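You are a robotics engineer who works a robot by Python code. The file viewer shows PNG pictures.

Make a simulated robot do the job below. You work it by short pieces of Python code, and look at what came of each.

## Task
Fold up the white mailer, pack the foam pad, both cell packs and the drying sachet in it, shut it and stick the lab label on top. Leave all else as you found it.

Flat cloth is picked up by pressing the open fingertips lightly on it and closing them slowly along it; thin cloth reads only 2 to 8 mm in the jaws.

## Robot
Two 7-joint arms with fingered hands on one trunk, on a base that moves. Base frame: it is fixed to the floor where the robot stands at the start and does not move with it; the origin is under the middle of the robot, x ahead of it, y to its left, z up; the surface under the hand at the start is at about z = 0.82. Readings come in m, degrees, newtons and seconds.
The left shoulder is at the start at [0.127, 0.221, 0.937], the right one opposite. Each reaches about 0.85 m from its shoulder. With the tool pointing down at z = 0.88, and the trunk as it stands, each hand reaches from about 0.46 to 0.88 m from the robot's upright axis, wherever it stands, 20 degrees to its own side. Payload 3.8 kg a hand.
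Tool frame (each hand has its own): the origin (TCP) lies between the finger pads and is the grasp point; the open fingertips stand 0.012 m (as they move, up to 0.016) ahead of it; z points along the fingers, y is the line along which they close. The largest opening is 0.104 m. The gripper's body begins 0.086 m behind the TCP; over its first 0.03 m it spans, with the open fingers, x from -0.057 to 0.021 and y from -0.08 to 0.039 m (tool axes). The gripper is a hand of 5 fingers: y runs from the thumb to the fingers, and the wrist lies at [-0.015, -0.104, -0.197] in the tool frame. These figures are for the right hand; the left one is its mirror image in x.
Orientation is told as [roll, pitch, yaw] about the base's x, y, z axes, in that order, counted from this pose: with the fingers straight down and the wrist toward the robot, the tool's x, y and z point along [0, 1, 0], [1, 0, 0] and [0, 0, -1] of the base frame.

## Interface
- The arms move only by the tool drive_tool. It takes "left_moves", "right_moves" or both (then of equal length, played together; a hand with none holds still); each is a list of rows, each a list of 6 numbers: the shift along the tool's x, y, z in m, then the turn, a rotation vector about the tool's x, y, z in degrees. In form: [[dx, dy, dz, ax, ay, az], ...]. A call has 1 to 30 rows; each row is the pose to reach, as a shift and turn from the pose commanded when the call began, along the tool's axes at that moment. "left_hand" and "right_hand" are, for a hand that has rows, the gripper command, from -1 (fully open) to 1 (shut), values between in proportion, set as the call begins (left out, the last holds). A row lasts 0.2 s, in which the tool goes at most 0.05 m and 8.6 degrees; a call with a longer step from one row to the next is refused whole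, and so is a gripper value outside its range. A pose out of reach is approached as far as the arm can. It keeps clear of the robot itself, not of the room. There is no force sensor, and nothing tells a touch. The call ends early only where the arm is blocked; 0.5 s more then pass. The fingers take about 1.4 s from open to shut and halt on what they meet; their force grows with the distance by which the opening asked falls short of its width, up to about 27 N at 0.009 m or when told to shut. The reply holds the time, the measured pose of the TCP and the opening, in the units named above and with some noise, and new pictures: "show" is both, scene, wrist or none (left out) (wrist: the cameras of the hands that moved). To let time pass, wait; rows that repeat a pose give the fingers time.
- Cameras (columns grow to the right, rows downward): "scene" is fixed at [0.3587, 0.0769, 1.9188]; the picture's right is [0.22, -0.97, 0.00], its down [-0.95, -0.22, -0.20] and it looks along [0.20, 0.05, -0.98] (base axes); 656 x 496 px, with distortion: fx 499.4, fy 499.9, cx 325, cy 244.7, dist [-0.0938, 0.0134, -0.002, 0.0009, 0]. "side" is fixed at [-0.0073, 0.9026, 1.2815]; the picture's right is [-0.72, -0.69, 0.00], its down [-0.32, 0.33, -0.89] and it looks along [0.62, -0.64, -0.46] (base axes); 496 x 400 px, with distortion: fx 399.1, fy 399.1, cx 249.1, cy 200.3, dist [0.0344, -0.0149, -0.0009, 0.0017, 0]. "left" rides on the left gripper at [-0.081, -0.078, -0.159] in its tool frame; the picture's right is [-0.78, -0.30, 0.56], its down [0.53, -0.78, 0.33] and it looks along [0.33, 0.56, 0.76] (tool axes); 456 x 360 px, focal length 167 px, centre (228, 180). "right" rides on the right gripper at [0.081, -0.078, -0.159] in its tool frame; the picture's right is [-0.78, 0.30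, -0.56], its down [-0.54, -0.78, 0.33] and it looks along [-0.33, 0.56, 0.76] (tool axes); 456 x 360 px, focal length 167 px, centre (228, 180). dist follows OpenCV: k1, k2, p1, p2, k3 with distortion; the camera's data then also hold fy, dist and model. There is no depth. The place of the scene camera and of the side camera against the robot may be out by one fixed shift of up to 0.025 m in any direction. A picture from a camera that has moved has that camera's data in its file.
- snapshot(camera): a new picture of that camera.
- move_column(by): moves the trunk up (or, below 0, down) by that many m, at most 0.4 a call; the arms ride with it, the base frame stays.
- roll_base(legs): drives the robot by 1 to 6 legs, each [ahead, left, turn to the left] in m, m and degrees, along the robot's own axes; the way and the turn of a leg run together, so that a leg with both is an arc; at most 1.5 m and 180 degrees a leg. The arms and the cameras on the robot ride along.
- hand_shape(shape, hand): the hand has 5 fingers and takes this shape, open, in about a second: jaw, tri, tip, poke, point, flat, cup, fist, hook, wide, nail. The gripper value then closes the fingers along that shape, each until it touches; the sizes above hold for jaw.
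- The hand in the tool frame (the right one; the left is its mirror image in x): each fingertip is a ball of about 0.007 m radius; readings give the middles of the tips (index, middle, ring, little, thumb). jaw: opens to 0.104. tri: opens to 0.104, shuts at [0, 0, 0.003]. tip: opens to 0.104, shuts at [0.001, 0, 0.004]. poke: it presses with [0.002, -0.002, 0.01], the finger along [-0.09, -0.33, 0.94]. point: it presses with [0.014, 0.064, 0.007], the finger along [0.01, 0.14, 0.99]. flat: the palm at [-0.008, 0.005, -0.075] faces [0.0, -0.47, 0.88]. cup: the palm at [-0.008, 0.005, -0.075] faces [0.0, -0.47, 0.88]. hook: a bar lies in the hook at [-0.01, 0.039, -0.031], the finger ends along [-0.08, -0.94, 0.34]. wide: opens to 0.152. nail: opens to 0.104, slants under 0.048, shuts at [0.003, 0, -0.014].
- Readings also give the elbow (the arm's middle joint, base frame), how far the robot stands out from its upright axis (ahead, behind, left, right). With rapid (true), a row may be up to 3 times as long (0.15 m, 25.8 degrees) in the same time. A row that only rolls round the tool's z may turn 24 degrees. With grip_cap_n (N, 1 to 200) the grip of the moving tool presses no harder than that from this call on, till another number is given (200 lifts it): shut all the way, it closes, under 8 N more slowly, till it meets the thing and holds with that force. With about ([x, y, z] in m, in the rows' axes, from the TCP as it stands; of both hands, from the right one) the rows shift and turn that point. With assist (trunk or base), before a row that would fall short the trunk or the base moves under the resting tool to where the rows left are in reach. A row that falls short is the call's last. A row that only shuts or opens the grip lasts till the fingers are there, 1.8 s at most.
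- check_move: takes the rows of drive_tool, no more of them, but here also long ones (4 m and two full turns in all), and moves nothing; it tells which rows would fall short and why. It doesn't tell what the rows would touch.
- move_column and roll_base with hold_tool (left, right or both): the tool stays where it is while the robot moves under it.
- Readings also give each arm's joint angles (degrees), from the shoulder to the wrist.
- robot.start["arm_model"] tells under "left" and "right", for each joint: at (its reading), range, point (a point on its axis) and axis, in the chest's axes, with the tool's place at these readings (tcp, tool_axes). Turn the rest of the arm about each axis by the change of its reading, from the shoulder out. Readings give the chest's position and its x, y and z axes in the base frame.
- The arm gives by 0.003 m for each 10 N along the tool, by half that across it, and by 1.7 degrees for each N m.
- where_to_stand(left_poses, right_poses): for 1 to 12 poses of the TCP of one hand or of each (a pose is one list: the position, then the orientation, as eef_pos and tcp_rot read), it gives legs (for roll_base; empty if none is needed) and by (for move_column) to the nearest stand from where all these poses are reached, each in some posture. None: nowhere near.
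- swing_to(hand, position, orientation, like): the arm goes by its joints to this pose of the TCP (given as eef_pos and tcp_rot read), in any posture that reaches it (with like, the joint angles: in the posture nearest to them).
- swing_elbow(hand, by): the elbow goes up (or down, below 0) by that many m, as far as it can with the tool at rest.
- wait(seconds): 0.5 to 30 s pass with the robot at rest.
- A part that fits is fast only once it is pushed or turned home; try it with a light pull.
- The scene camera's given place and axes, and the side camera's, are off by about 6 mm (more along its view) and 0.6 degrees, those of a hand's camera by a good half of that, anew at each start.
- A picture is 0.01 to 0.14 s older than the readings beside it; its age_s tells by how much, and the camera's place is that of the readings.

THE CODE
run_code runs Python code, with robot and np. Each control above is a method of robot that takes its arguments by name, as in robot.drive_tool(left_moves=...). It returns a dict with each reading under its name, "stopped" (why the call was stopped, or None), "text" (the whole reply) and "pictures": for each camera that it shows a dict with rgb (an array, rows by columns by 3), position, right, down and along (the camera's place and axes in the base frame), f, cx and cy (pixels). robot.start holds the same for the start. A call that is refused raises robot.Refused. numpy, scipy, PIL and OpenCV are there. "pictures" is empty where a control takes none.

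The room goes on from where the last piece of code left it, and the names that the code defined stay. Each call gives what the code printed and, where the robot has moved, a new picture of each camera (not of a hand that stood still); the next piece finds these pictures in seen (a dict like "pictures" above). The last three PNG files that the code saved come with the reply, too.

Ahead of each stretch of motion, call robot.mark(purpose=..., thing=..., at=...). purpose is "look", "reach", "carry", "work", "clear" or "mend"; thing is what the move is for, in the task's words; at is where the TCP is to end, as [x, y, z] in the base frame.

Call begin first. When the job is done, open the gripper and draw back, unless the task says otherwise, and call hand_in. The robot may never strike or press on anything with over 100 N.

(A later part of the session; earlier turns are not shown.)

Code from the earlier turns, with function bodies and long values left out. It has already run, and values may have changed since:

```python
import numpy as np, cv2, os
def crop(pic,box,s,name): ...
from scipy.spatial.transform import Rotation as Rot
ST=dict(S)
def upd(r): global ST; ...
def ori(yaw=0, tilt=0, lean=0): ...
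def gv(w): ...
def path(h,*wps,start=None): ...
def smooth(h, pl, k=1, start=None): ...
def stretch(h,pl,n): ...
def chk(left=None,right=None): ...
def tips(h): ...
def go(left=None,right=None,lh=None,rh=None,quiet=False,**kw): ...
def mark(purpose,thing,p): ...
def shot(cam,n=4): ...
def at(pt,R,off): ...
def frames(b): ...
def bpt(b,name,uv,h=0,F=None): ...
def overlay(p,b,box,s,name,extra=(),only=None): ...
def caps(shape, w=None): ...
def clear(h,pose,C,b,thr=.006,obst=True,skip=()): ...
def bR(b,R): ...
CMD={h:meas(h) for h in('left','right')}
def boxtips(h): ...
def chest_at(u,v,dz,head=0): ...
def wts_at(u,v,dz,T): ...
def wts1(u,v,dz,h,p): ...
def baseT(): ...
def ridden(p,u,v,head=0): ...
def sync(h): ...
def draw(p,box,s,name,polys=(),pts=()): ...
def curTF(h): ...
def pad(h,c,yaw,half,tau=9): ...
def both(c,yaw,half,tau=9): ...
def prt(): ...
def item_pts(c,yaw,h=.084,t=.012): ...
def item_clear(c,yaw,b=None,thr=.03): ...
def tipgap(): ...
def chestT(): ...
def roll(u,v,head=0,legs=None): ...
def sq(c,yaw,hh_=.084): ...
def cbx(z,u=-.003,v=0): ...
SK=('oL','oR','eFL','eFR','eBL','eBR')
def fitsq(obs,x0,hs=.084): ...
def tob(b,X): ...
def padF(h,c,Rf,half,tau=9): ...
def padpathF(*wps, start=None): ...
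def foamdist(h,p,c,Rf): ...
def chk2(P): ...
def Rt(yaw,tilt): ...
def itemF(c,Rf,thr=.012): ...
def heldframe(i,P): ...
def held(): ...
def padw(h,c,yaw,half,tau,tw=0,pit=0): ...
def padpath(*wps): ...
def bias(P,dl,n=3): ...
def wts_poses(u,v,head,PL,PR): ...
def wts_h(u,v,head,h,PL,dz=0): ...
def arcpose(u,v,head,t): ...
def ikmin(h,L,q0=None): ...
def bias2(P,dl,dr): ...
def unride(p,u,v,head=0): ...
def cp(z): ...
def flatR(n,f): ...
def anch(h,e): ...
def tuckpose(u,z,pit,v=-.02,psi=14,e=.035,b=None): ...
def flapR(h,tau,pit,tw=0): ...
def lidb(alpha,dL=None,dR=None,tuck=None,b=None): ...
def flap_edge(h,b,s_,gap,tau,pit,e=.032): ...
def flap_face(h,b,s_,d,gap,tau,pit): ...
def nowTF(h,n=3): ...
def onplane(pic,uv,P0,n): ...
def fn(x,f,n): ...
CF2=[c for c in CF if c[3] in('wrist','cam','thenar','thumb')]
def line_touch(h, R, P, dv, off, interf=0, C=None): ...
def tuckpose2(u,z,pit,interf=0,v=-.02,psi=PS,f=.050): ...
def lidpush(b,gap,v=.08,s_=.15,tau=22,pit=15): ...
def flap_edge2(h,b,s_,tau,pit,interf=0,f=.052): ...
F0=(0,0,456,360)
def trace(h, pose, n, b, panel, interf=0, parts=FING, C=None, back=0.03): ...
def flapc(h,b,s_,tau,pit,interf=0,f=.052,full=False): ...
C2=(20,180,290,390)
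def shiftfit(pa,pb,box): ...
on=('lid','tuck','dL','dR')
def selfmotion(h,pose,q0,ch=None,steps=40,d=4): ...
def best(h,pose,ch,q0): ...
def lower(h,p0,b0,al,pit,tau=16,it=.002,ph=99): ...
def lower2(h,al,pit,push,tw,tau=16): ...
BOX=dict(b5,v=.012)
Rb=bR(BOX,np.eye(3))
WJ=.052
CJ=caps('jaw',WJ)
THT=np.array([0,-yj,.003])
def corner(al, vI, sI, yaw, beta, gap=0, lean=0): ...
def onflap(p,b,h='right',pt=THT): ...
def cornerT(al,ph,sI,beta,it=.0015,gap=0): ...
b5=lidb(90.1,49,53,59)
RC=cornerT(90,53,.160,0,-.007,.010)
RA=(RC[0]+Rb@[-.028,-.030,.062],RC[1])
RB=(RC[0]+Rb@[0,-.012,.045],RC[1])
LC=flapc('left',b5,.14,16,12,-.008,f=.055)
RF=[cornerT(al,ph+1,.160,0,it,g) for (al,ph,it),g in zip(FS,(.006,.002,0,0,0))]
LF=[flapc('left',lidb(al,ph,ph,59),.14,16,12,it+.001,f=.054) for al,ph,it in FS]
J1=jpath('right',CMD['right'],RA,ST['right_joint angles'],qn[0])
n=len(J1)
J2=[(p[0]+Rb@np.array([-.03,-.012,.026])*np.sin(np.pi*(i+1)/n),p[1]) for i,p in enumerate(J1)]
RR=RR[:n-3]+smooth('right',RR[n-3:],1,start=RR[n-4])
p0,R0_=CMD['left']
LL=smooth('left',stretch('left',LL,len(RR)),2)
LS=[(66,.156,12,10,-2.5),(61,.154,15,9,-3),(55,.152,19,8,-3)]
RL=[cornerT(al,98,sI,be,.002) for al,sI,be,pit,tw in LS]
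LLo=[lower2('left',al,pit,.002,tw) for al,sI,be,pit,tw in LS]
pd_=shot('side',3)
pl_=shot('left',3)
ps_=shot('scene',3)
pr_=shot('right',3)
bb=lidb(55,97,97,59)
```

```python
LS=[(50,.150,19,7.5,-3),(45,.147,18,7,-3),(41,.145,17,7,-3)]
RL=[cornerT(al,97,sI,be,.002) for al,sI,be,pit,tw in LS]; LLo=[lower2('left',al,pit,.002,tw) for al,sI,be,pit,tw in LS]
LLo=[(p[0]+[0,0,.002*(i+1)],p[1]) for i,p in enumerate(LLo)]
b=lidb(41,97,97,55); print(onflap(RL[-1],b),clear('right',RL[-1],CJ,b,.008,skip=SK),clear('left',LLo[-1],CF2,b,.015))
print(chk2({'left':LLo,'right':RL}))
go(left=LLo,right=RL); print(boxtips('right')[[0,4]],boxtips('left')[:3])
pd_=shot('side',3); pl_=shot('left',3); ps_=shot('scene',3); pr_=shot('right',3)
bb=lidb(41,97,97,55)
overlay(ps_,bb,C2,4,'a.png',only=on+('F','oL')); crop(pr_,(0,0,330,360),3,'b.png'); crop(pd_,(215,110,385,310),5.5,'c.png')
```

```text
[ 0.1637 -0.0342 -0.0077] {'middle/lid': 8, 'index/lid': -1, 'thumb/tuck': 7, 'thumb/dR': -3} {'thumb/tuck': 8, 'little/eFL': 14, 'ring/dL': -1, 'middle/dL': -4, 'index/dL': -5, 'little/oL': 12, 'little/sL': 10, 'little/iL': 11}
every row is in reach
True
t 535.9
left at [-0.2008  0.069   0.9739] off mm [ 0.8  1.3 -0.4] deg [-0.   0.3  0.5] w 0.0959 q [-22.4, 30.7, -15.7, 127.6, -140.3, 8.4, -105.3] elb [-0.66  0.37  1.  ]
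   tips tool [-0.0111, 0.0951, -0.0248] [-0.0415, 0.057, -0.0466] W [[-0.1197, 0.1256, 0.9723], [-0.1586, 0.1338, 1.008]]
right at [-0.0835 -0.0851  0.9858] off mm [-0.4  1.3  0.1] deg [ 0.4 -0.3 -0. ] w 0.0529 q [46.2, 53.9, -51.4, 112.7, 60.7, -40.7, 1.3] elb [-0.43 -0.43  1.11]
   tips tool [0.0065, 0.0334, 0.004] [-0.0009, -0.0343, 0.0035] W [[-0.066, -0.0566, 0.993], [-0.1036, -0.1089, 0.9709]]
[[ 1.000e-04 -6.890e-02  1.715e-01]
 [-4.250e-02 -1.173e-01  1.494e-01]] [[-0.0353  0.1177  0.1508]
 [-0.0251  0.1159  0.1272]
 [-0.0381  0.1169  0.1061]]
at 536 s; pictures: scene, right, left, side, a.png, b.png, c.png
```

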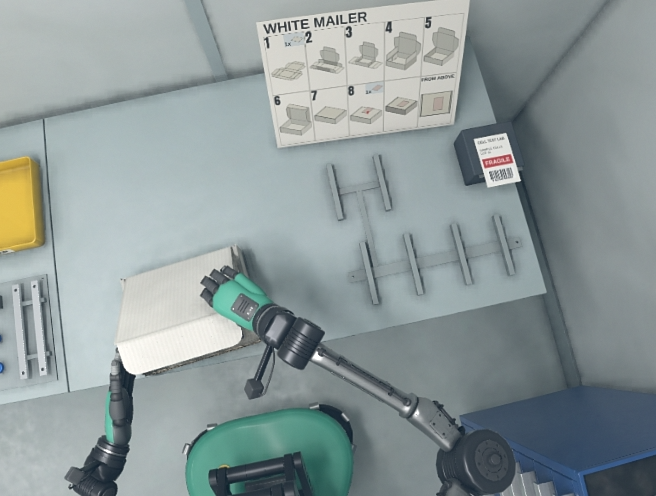

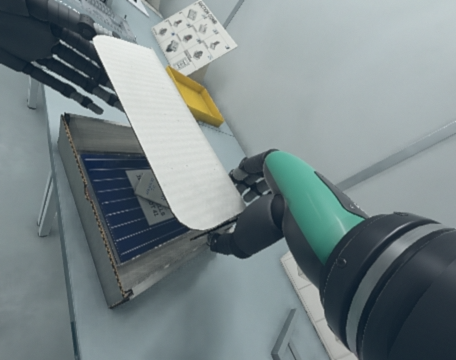

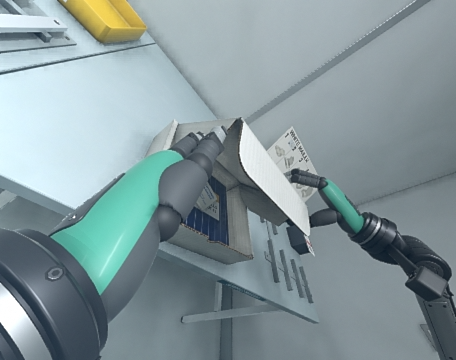

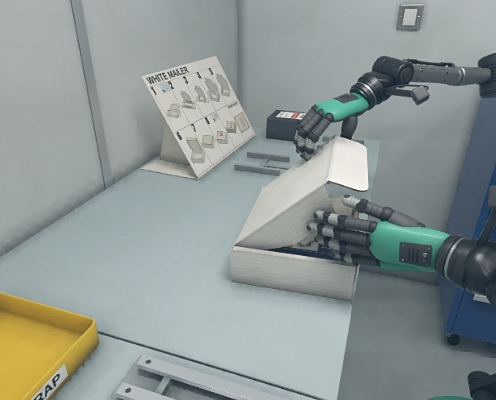

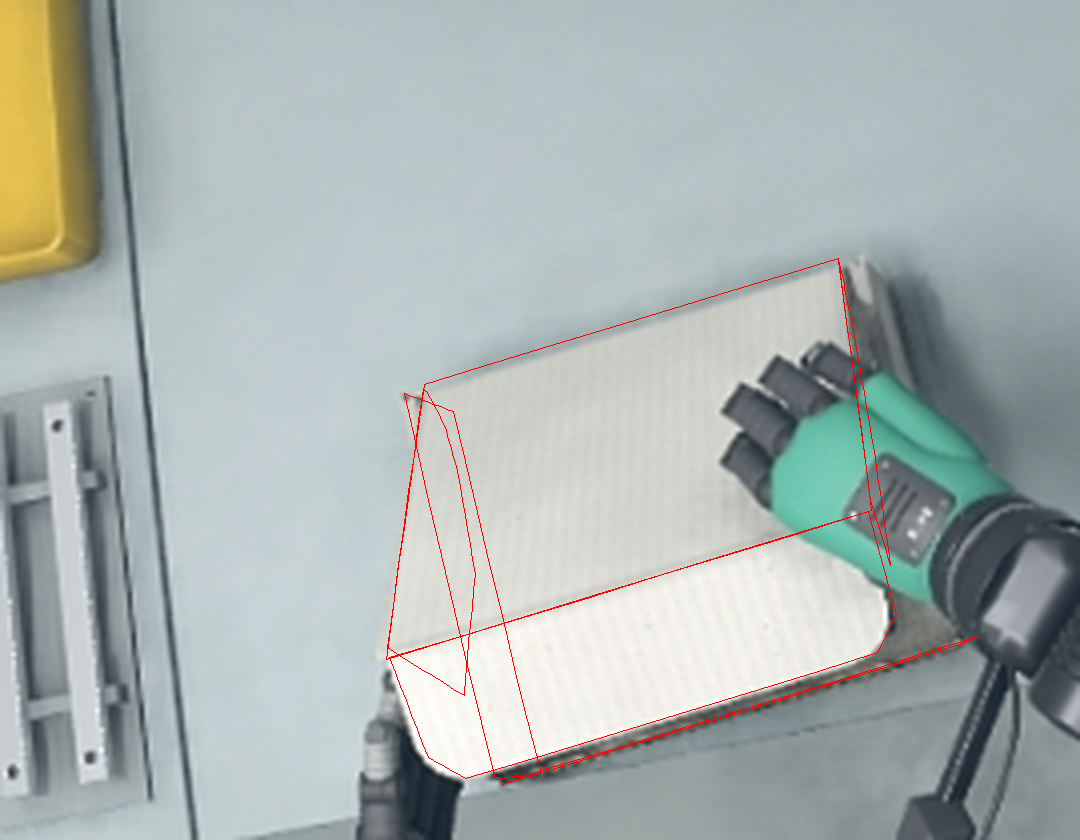

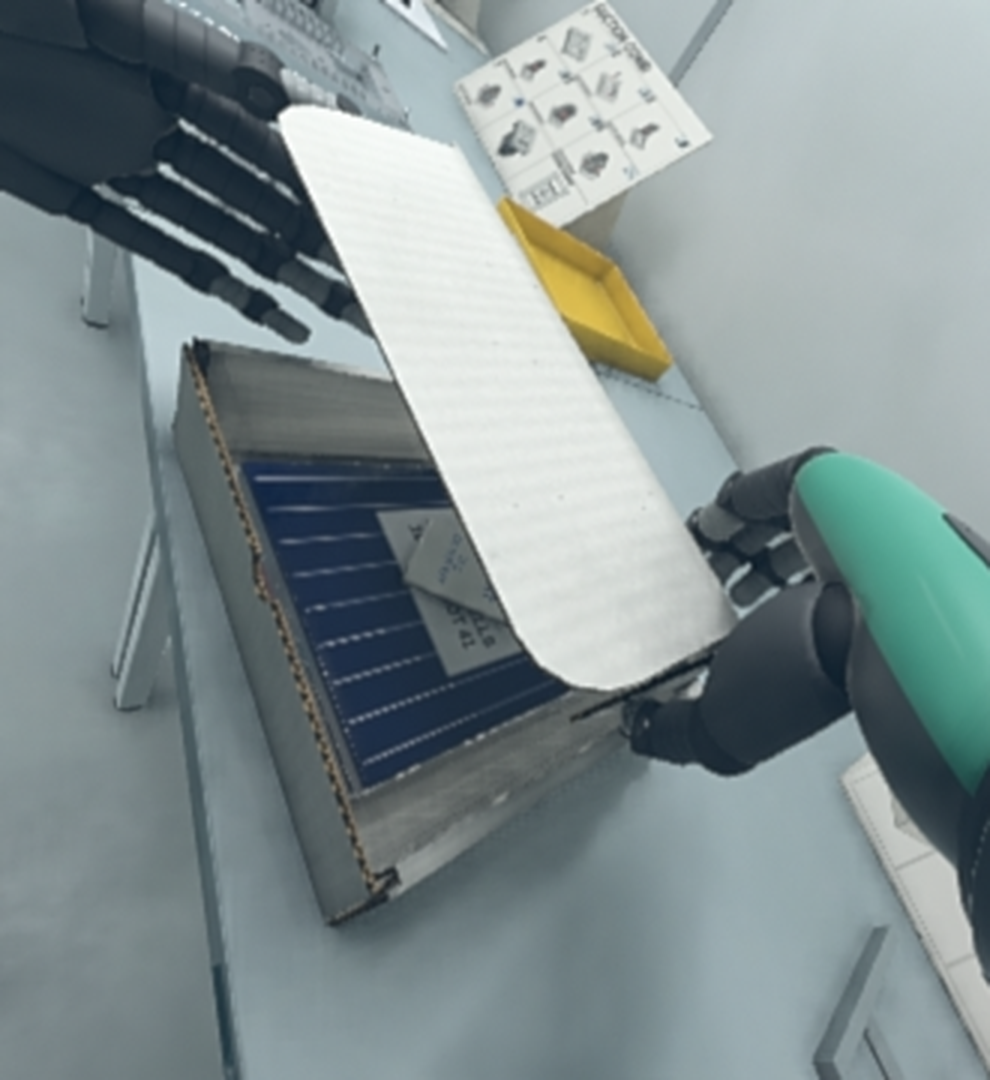

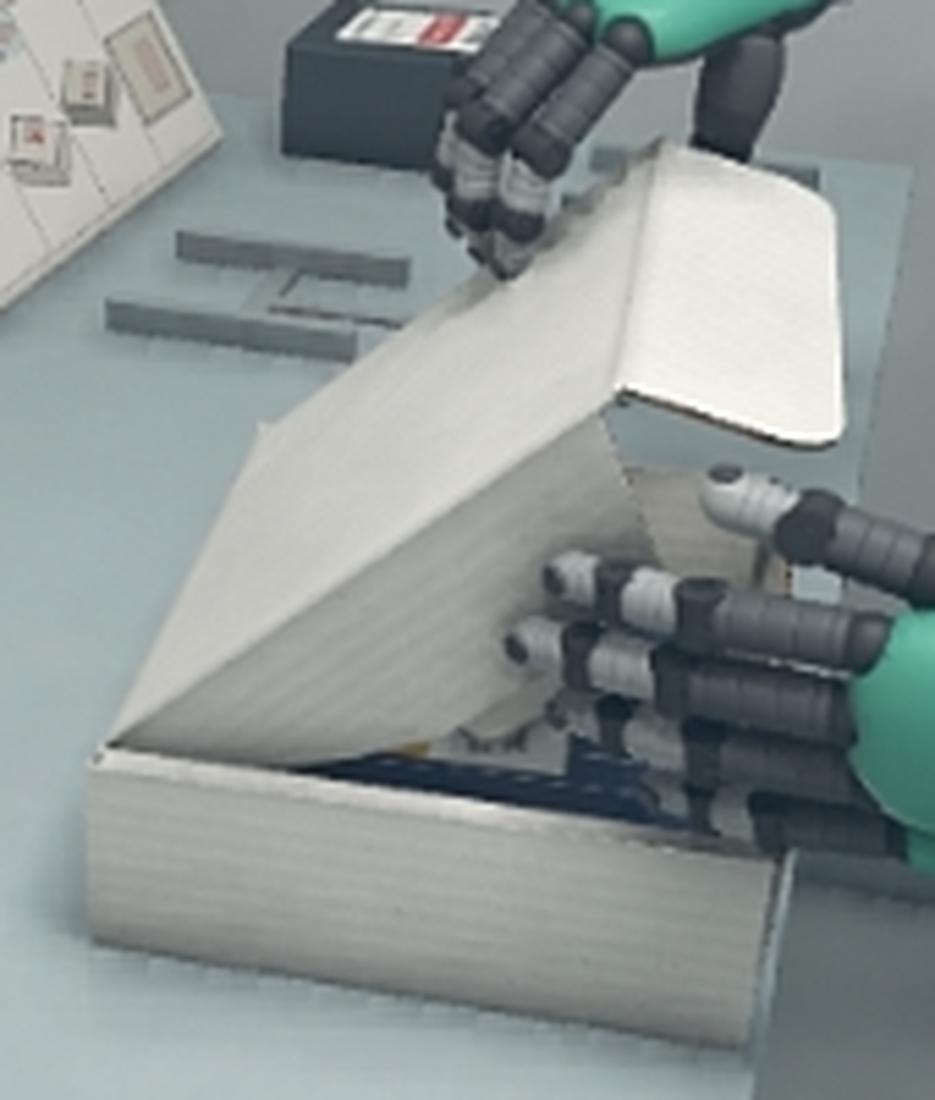

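```python
def lidxyz(X,b): q=(np.linalg.inv(frames(b)['lid'])@np.r_[X,1])[:3]; return np.array([q[0]-.171,q[1],q[2]])
def onlid(al,sI,vI,yaw,beta,lean,it=0.0005,w=WJ,full=False):
    b=lidb(al); C=caps('jaw',w); ix=np.array([.006,w/2+.007,.004])
    R=Rb@Rot.from_euler('y',-beta,degrees=True).as_matrix()@Rot.from_euler('x',lean,degrees=True).as_matrix()@ori(yaw)
    p=at(bpt(b,'lid',(.171+sI,vI),-.0085),R,ix); o=trace('right',p,frames(b)['lid'][:3,2],b,'lid',it-.0015,C=C,back=.02)
    return o if full else o[0]
def show(p,al,ph,w=WJ):
    b=lidb(al,89,89,ph); C=caps('jaw',w); th=p[0]+p[1]@[0,-w/2-.007,.003]; q=(np.linalg.inv(frames(b)['tuck'])@np.r_[th,1])[:3]
    return 'thumb s,v,depth',lidxyz(th,b).round(3).tolist(),'on tuck d,n',round(q[0]-.37,4),round(q[2],4),'z',round(tob(BOX,th)[2],3),clear('right',p,C,b,.007,skip=SK)
print(lidxyz(tips('right')[0],lidb(41)),lidxyz(tips('right')[4],lidb(41)))
TR=[(38,.148,-.077,40,13,10),(36,.158,-.087,37,7,9),(35,.168,-.094,33,1,8),(35,.177,-.099,28,-5,6),(35,.184,-.101,23,-11,4),(35,.185,-.085,19,-12,2),(35,.184,-.066,17,-11,1)]
for x in TR:
    o=onlid(*x,full=True); print(x,o[1],show(o[0],x[0],55))
```

```text
[ 0.14557875 -0.0689025  -0.00862622] [ 0.16327818 -0.11727535  0.03592822]
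(38, 0.148, -0.077, 40, 13, 10) index ('thumb s,v,depth', [0.172, -0.123, 0.031], 'on tuck d,n', np.float64(0.0096), np.float64(0.0399), 'z', np.float64(0.151), {'index/lid': 1, 'thumb/dR': -1})
(36, 0.158, -0.087, 37, 7, 9) index ('thumb s,v,depth', [0.19, -0.131, 0.028], 'on tuck d,n', np.float64(0.0176), np.float64(0.0235), 'z', np.float64(0.158), {'middle/lid': 6, 'index/lid': 1})
(35, 0.168, -0.094, 33, 1, 8) index ('thumb s,v,depth', [0.207, -0.135, 0.024], 'on tuck d,n', np.float64(0.0248), np.float64(0.0072), 'z', np.float64(0.168), {'middle/lid': 5, 'index/lid': 1})
(35, 0.177, -0.099, 28, -5, 6) index ('thumb s,v,depth', [0.224, -0.135, 0.02], 'on tuck d,n', np.float64(0.0306), np.float64(-0.0086), 'z', np.float64(0.181), {'middle/lid': 4, 'index/lid': 1, 'middle/dR': 5})
(35, 0.184, -0.101, 23, -11, 4) index ('thumb s,v,depth', [0.237, -0.132, 0.015], 'on tuck d,n', np.float64(0.0339), np.float64(-0.0225), 'z', np.float64(0.193), {'middle/lid': 3, 'index/lid': 1, 'middle/dR': 4})
(35, 0.185, -0.085, 19, -12, 2) index ('thumb s,v,depth', [0.241, -0.112, 0.014], 'on tuck d,n', np.float64(0.035), np.float64(-0.0263), 'z', np.float64(0.196), {'middle/lid': 3, 'index/lid': 1})
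(35, 0.184, -0.066, 17, -11, 1) index ('thumb s,v,depth', [0.24, -0.091, 0.014], 'on tuck d,n', np.float64(0.0355), np.float64(-0.0255), 'z', np.float64(0.195), {'middle/lid': 3, 'index/lid': 1})
at 536 s; pictures: none, as the robot has not moved
```

```python
from scipy.optimize import least_squares
def tuckgrip(al,ph,d,gap=0,vI=-.066,yaw=19,lean=2,it=.0005,b=None):
    b=lidb(al,89,89,ph,b); Ti=np.linalg.inv(frames(b)['tuck'])
    def f(x):
        p=onlid(al,x[0],vI,yaw,x[1],lean,it); q=(Ti@np.r_[p[0]+p[1]@THT,1])[:3]; return [q[0]-.37-d,q[2]+.0085+gap]
    s=least_squares(f,[.17,90-al-50],x_scale=[.001,1],diff_step=1e-3); return onlid(al,s.x[0],vI,yaw,s.x[1],lean,it),s.x.round(3)
TR=[(38.5,.148,-.076,40,14,10),(36.5,.157,-.087,37,8,9),(35,.167,-.095,33,2,8),(35,.176,-.099,29,-4,6.5),(35,.181,-.098,25,-8,5),(35,.182,-.083,22,-8,3)]
RT=[onlid(*x) for x in TR]
for x,p in zip(TR,RT): print(show(p,x[0],55))
G=[(35,55,.038,.009),(35,55,.038,.003),(35,66,.038,0),(34.5,78,.037,0),(34,90,.037,-.001),(33,101,.036,-.001),(27,101,.036,-.001),(21,101,.036,-.001),(16,101,.036,-.001),(13.5,101,.036,-.001)]
RG=[]
for g in G:
    p,x=tuckgrip(*g); RG.append(p); print(g,x,show(p,g[0],g[1]),tob(BOX,bpt(lidb(g[0],89,89,g[1]),'tuck',(.432,0))).round(4))
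p0,R0_=CMD['left']; Rp=bR(BOX,flapR('left',20,18))
LT=path('left',(p0+Rb@[-.002,.005,-.003],R0_,.01,8),(p0+Rb@[-.003,.013,-.003],R0_,.01,8),(p0+Rb@[0,.04,.01],R0_,.04,8),(p0+Rb@[.02,.075,.11],Rp,.03,8))
print(len(LT),len(RT)); n=len(RT)+len(RG); print(chk2({'left':LT+[LT[-1]]*(n-len(LT)),'right':RT+RG})); print(ikmin('right',RT+RG)[-1])
print([min(list(clear('left',p,CF2,lidb(36,89,89,55),.03).values())+[30]) for p in LT])
```

```text
('thumb s,v,depth', [0.171, -0.122, 0.031], 'on tuck d,n', np.float64(0.0095), np.float64(0.0412), 'z', np.float64(0.151), {'index/lid': 1, 'thumb/dR': -2})
('thumb s,v,depth', [0.188, -0.131, 0.029], 'on tuck d,n', np.float64(0.0171), np.float64(0.0256), 'z', np.float64(0.158), {'middle/lid': 7, 'index/lid': 1})
('thumb s,v,depth', [0.206, -0.136, 0.025], 'on tuck d,n', np.float64(0.0244), np.float64(0.0089), 'z', np.float64(0.167), {'middle/lid': 5, 'index/lid': 1})
('thumb s,v,depth', [0.221, -0.136, 0.021], 'on tuck d,n', np.float64(0.03), np.float64(-0.0062), 'z', np.float64(0.179), {'middle/lid': 4, 'index/lid': 1, 'middle/dR': 5})
('thumb s,v,depth', [0.231, -0.131, 0.018], 'on tuck d,n', np.float64(0.033), np.float64(-0.0162), 'z', np.float64(0.188), {'middle/lid': 3, 'index/lid': 1, 'middle/dR': 4})
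('thumb s,v,depth', [0.234, -0.113, 0.017], 'on tuck d,n', np.float64(0.0344), np.float64(-0.019), 'z', np.float64(0.19), {'middle/lid': 3, 'index/lid': 1})
(35, 55, 0.038, 0.009) [ 0.183 -4.   ] ('thumb s,v,depth', [0.235, -0.093, 0.021], 'on tuck d,n', np.float64(0.038), np.float64(-0.0175), 'z', np.float64(0.187), {'middle/lid': 3, 'index/lid': 1, 'thumb/tuck': 7}) [-0.117  -0.      0.1624]
(35, 55, 0.038, 0.003) [ 0.181 -0.115] ('thumb s,v,depth', [0.23, -0.093, 0.025], 'on tuck d,n', np.float64(0.038), np.float64(-0.0115), 'z', np.float64(0.181), {'middle/lid': 4, 'index/lid': 1, 'thumb/tuck': 1}) [-0.117  -0.      0.1624]
(35, 66, 0.038, 0) [0.178 8.088] ('thumb s,v,depth', [0.222, -0.093, 0.031], 'on tuck d,n', np.float64(0.038), np.float64(-0.0085), 'z', np.float64(0.171), {'middle/lid': 4, 'index/lid': 1, 'thumb/tuck': -2}) [-0.1119 -0.      0.1517]
(34.5, 78, 0.037, 0) [ 0.174 12.846] ('thumb s,v,depth', [0.215, -0.093, 0.034], 'on tuck d,n', np.float64(0.037), np.float64(-0.0085), 'z', np.float64(0.163), {'middle/lid': 5, 'index/lid': 1, 'thumb/tuck': -2}) [-0.1047  0.      0.1395]
(34, 90, 0.037, -0.001) [ 0.168 17.08 ] ('thumb s,v,depth', [0.207, -0.093, 0.037], 'on tuck d,n', np.float64(0.037), np.float64(-0.0075), 'z', np.float64(0.154), {'middle/lid': 5, 'index/lid': 1, 'thumb/tuck': -3}) [-0.0954  0.      0.1293]
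(33, 101, 0.036, -0.001) [ 0.161 17.734] ('thumb s,v,depth', [0.199, -0.093, 0.037], 'on tuck d,n', np.float64(0.036), np.float64(-0.0075), 'z', np.float64(0.147), {'middle/lid': 5, 'index/lid': 1, 'thumb/tuck': -3}) [-0.0859  0.      0.1203]
(27, 101, 0.036, -0.001) [ 0.161 23.734] ('thumb s,v,depth', [0.199, -0.093, 0.037], 'on tuck d,n', np.float64(0.036), np.float64(-0.0075), 'z', np.float64(0.127), {'middle/lid': 5, 'index/lid': 1, 'thumb/tuck': -3}) [-0.0901  0.      0.1002]
(21, 101, 0.036, -0.001) [ 0.161 29.734] ('thumb s,v,depth', [0.199, -0.093, 0.037], 'on tuck d,n', np.float64(0.036), np.float64(-0.0075), 'z', np.float64(0.107), {'middle/lid': 5, 'index/lid': 1, 'thumb/tuck': -3}) [-0.0923  0.      0.0797]
(16, 101, 0.036, -0.001) [ 0.161 34.734] ('thumb s,v,depth', [0.199, -0.093, 0.037], 'on tuck d,n', np.float64(0.036), np.float64(-0.0075), 'z', np.float64(0.089), {'middle/lid': 5, 'index/lid': 1, 'thumb/tuck': -3}) [-0.0924  0.      0.0625]
(13.5, 101, 0.036, -0.001) [ 0.161 37.234] ('thumb s,v,depth', [0.199, -0.093, 0.037], 'on tuck d,n', np.float64(0.036), np.float64(-0.0075), 'z', np.float64(0.08), {'thumb/F': 6, 'middle/lid': 5, 'index/lid': 1, 'thumb/tuck': -3}) [-0.0919  0.      0.054 ]
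7 6
every row is in reach
True
([26, 55, -62, 127, -26, -46, 68], array([-0.489, -0.435,  1.063]))
[-6, 2, 29, 30, 30, 30, 30]
at 536 s; pictures: scene, side
```

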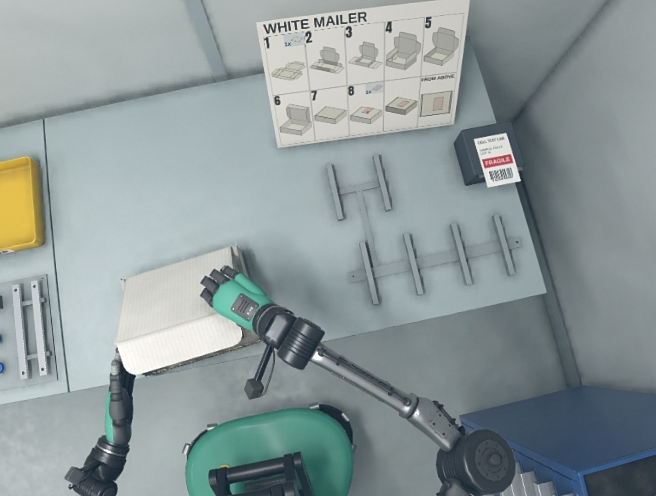

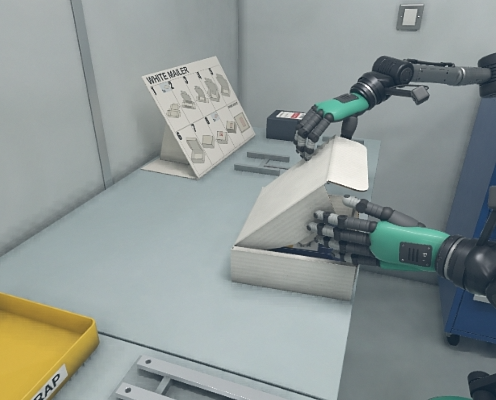

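```python
mark('reach','white mailer lid tuck',RG[0][0])
go(left=LT,right=RT+RG[:1]); print(boxtips('right')[[0,4]],boxtips('left')[:3])
pd_=shot('side',3); pl_=shot('left',3); ps_=shot('scene',3); pr_=shot('right',3)
bb=lidb(35,89,89,55); Z3=(215,110,385,310)
overlay(pl_,bb,(120,120,380,360),4,'a.png',only=on+('F',)); overlay(pr_,bb,(0,0,330,360),3,'b.png',only=on+('F',)); overlay(pd_,bb,Z3,5.5,'c.png',only=on+('F',))
```

```text
t 538.1
left at [-0.1914  0.1442  1.0845] off mm [-2.2 -0.1  0.2] deg [-0.1  0.   0.1] w 0.0959 q [-22.5, 55.1, 10.6, 140.6, -118.9, 28.9, -88.3] elb [-0.62  0.47  1.08]
   tips tool [-0.0118, 0.0963, -0.0233] [-0.0415, 0.057, -0.0466] W [[-0.105, 0.1928, 1.0734], [-0.138, 0.2018, 1.1157]]
right at [-0.1339 -0.0776  1.0092] off mm [-0.5 -0.6 -0.5] deg [-0.1  0.   0.2] w 0.0514 q [60.4, 46.2, -57.2, 117.1, 55.2, -77.5, 37.5] elb [-0.38 -0.41  1.13]
   tips tool [0.0062, 0.0323, 0.0039] [-0.0002, -0.0343, 0.0036] W [[-0.1075, -0.0583, 1.0038], [-0.1651, -0.0921, 1.0075]]
[[-0.0414 -0.0665  0.1823]
 [-0.1021 -0.0944  0.186 ]] [[-0.0139  0.183   0.2519]
 [-0.0126  0.1778  0.2281]
 [-0.0252  0.1887  0.2083]]
at 538 s; pictures: scene, right, left, side, a.png, b.png, c.png
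```

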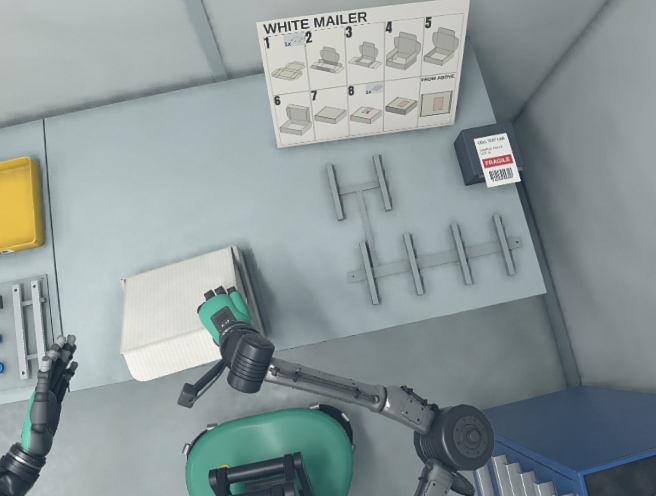

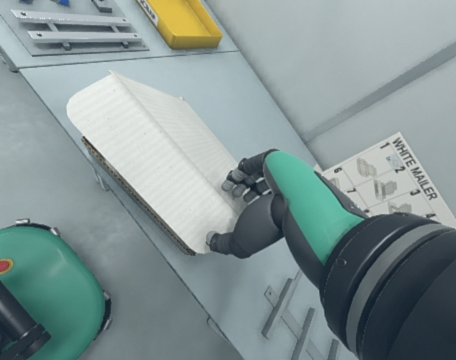

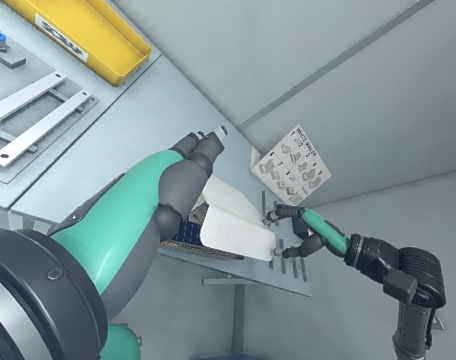

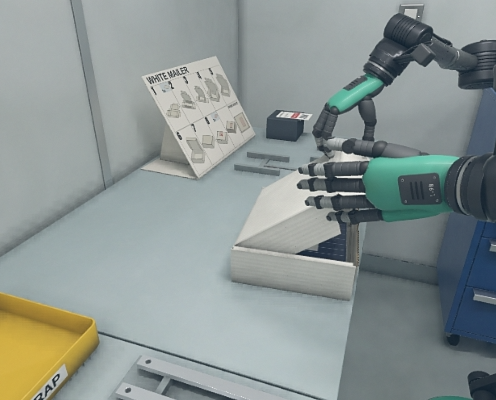

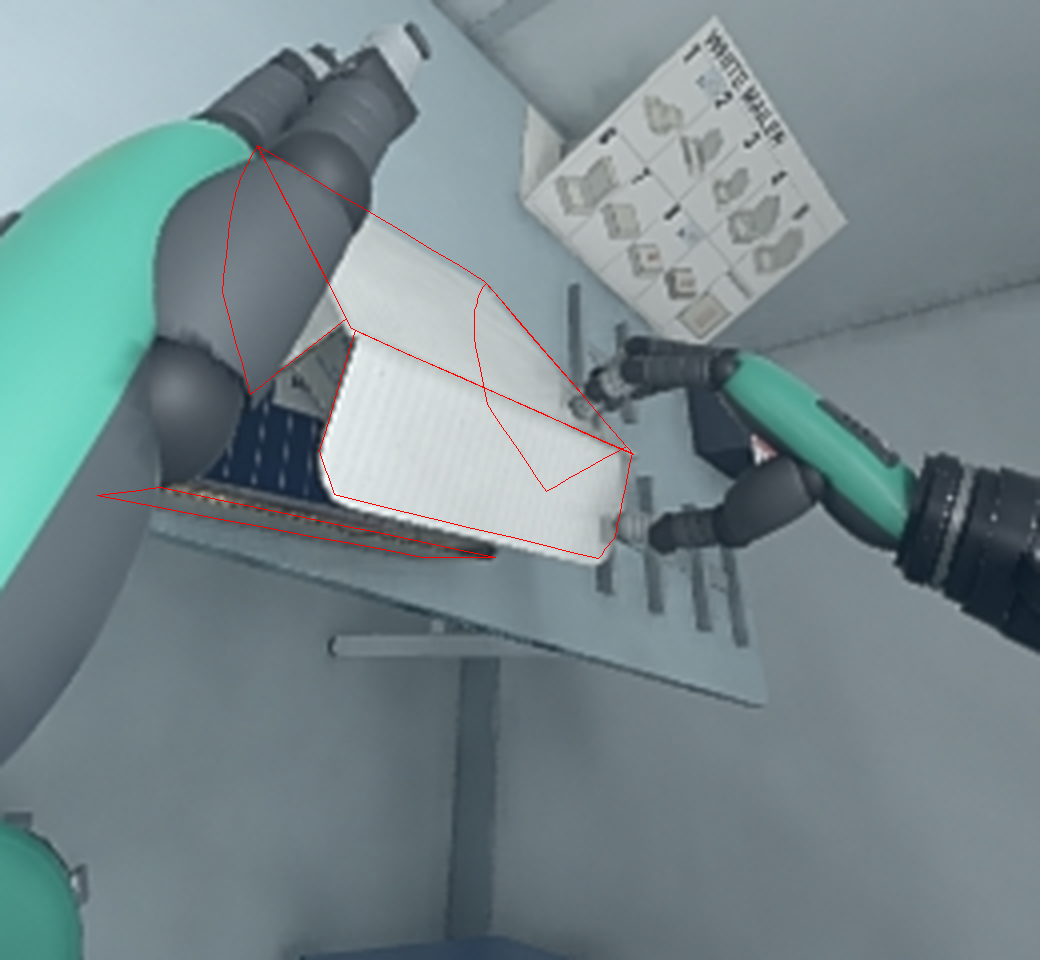

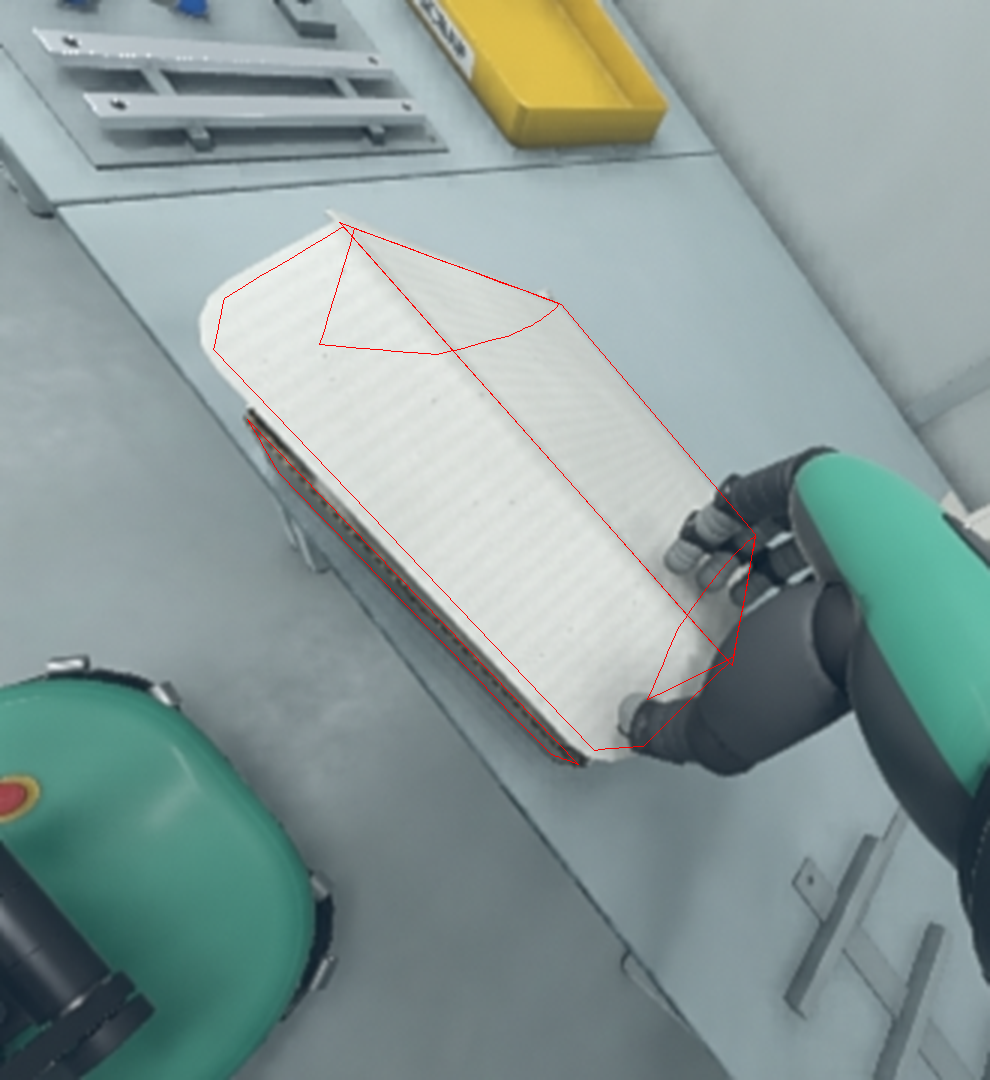

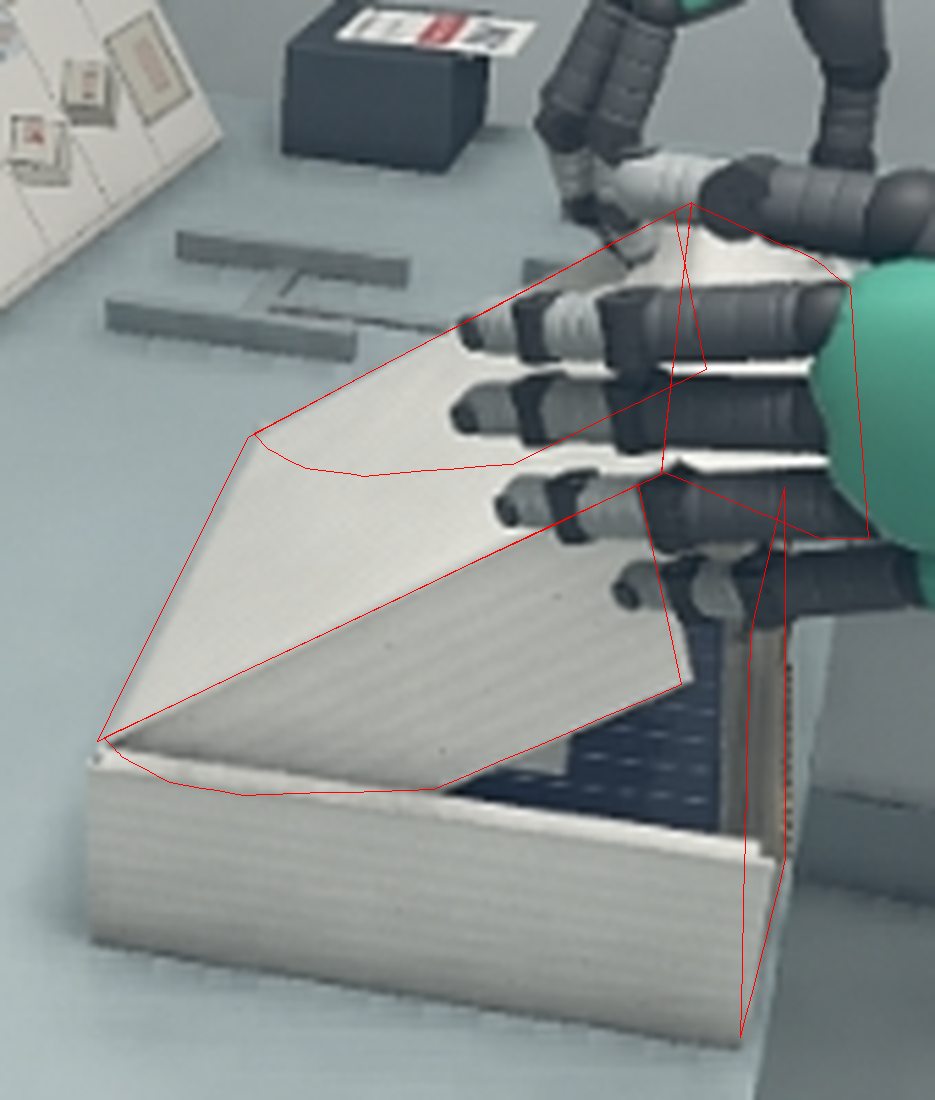

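```python
G=[(35,57,.039,.004),(35,67,.039,.003),(34,79,.038,.003),(32.5,91,.037,.0025),(30,101,.036,.002),(26.5,101,.036,.002),(23,101,.036,.002)]
RG=[tuckgrip(*g)[0] for g in G]; chk(right=RG)
mark('work','white mailer lid tuck',tuckgrip(13.5,101,.036,.002)[0][0])
go(right=RG); print(boxtips('right')[[0,4]])
pd_=shot('side',3); pl_=shot('left',3); ps_=shot('scene',3); pr_=shot('right',3)
bb=lidb(23,89,89,101)
overlay(pl_,bb,(140,170,320,290),6,'a.png',only=('tuck','F')); overlay(pr_,bb,(40,30,280,300),4,'b.png',only=('tuck','F')); overlay(pd_,bb,Z3,5.5,'c.png',only=('tuck','F','oL'))
```

```text
right every row is in reach
right fingertips at the last pose, as now bent (base frame): [[0.362, 0.283, 0.964], [0.375, 0.273, 0.967], [0.387, 0.261, 0.973], [0.393, 0.25, 0.986], [0.33, 0.233, 0.935]]
t 540.1
right at [-0.1367 -0.077   0.9537] off mm [-1.4  0.2  0.1] deg [0.  0.2 0.3] w 0.0527 q [37.4, 56.2, -62.4, 130.3, -1.0, -51.7, 57.7] elb [-0.46 -0.44  1.09]
   tips tool [0.0057, 0.0326, 0.0049] [0.0004, -0.0353, 0.0031] W [[-0.111, -0.058, 0.9637], [-0.1632, -0.0908, 0.9347]]
[[-0.0449 -0.0659  0.1422]
 [-0.1001 -0.0933  0.1132]]
at 540 s; pictures: scene, right, side, a.png, b.png, c.png
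```

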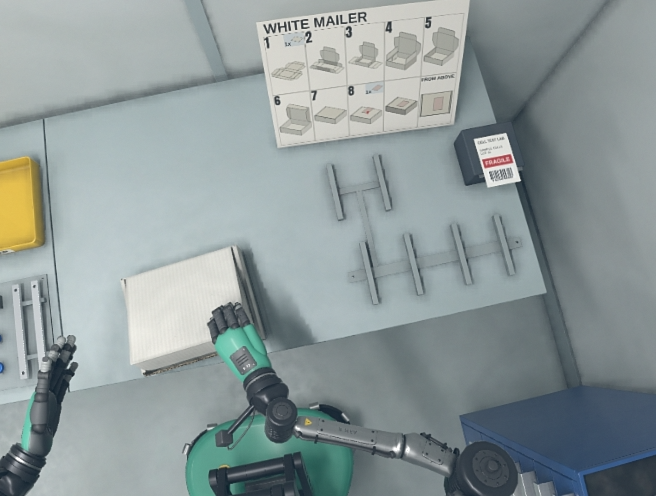

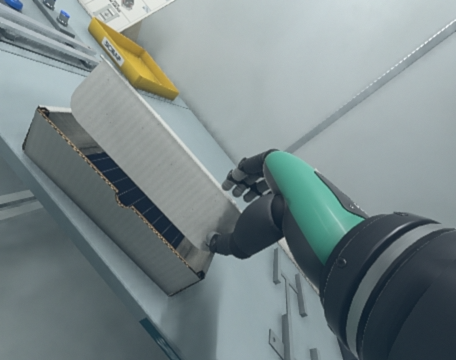

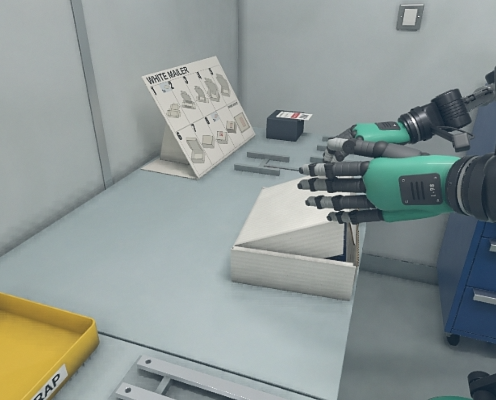

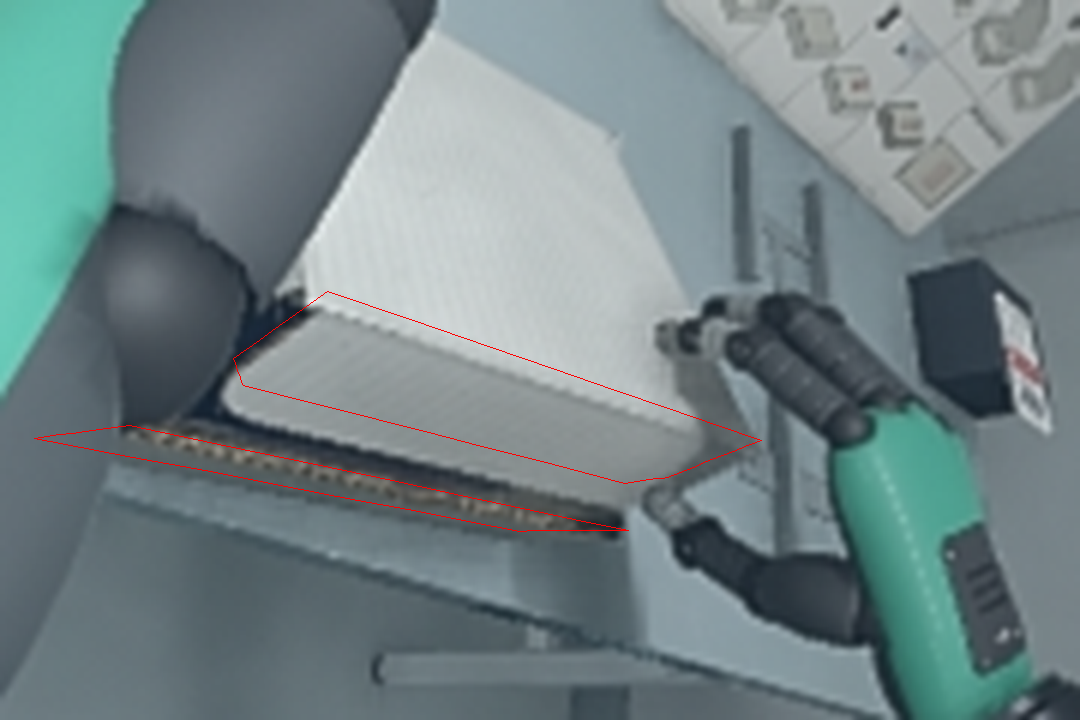

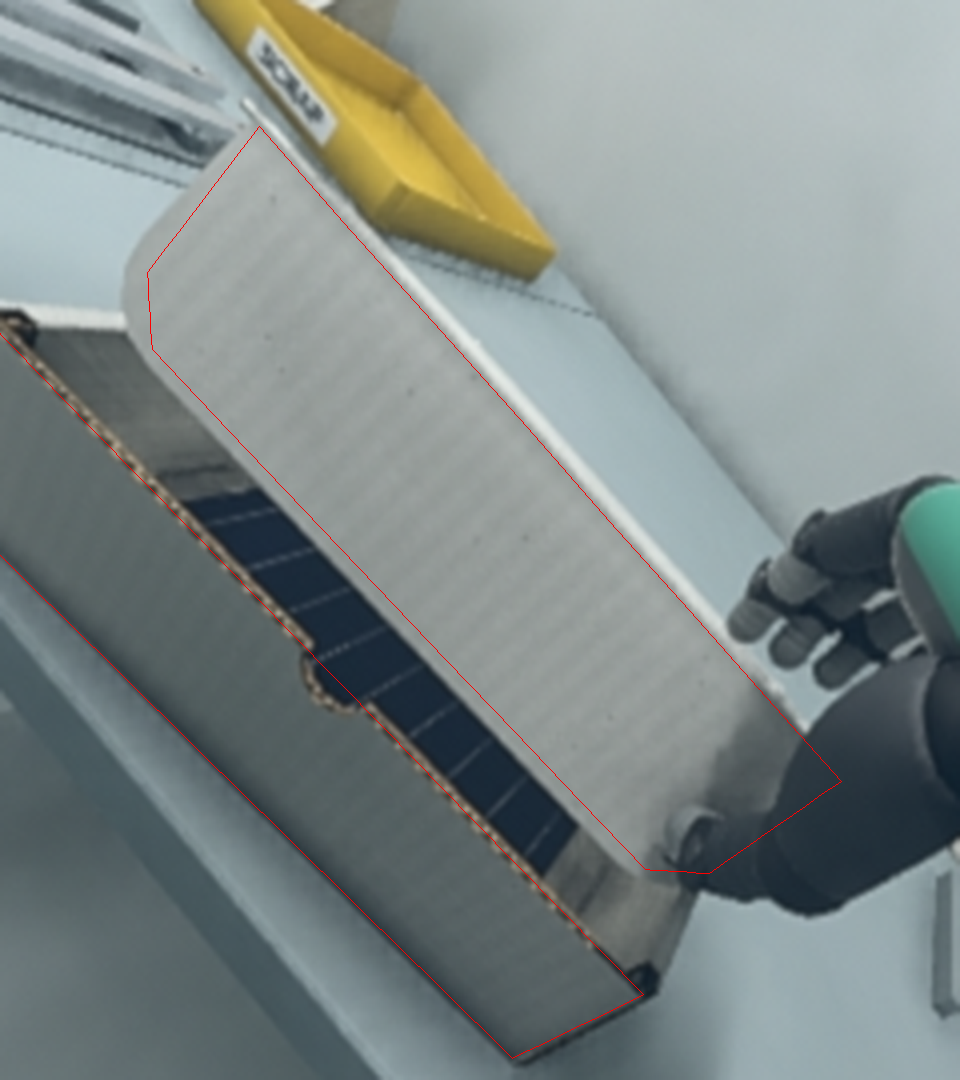

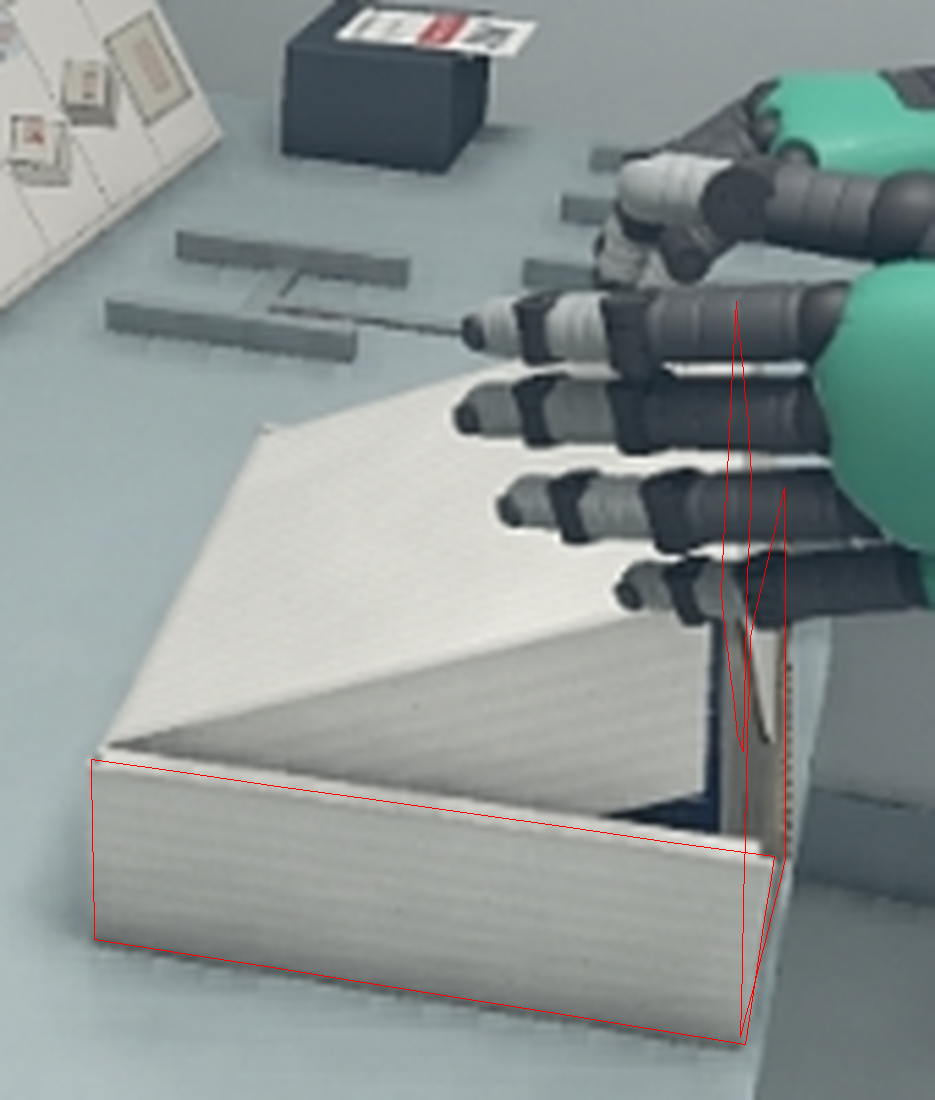

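```python
G=[(21.5,101,.036,0),(18.5,101,.035,-.0005),(16,101,.035,-.0005),(13.8,101,.034,0)]
RG=[tuckgrip(*g)[0] for g in G]; chk(right=RG)
go(right=RG); print(boxtips('right')[[0,4]])
pd_=shot('side',3); pl_=shot('left',3); ps_=shot('scene',3); pr_=shot('right',3)
bb=lidb(13.8,89,89,98)
crop(pl_,(140,170,320,290),6,'a.png'); overlay(pr_,bb,(20,30,280,300),4,'b.png',only=('tuck','F')); overlay(pd_,bb,Z3,5.5,'c.png',only=('lid',))
```

```text
right every row is in reach
right fingertips at the last pose, as now bent (base frame): [[0.358, 0.281, 0.939], [0.37, 0.27, 0.942], [0.381, 0.258, 0.948], [0.387, 0.246, 0.961], [0.328, 0.231, 0.904]]
t 541.4
right at [-0.1423 -0.0777  0.9263] off mm [-2.7 -0.   1. ] deg [0.2 0.2 0.3] w 0.0525 q [29.2, 55.5, -62.4, 128.0, -18.4, -47.0, 65.2] elb [-0.48 -0.44  1.07]
   tips tool [0.0054, 0.0343, 0.004] [0.0005, -0.0337, 0.0021] W [[-0.1168, -0.0586, 0.9408], [-0.1662, -0.0906, 0.9062]]
[[-0.0507 -0.0658  0.1193]
 [-0.103  -0.0928  0.0847]]
at 541 s; pictures: scene, right, side, a.png, b.png, c.png
```

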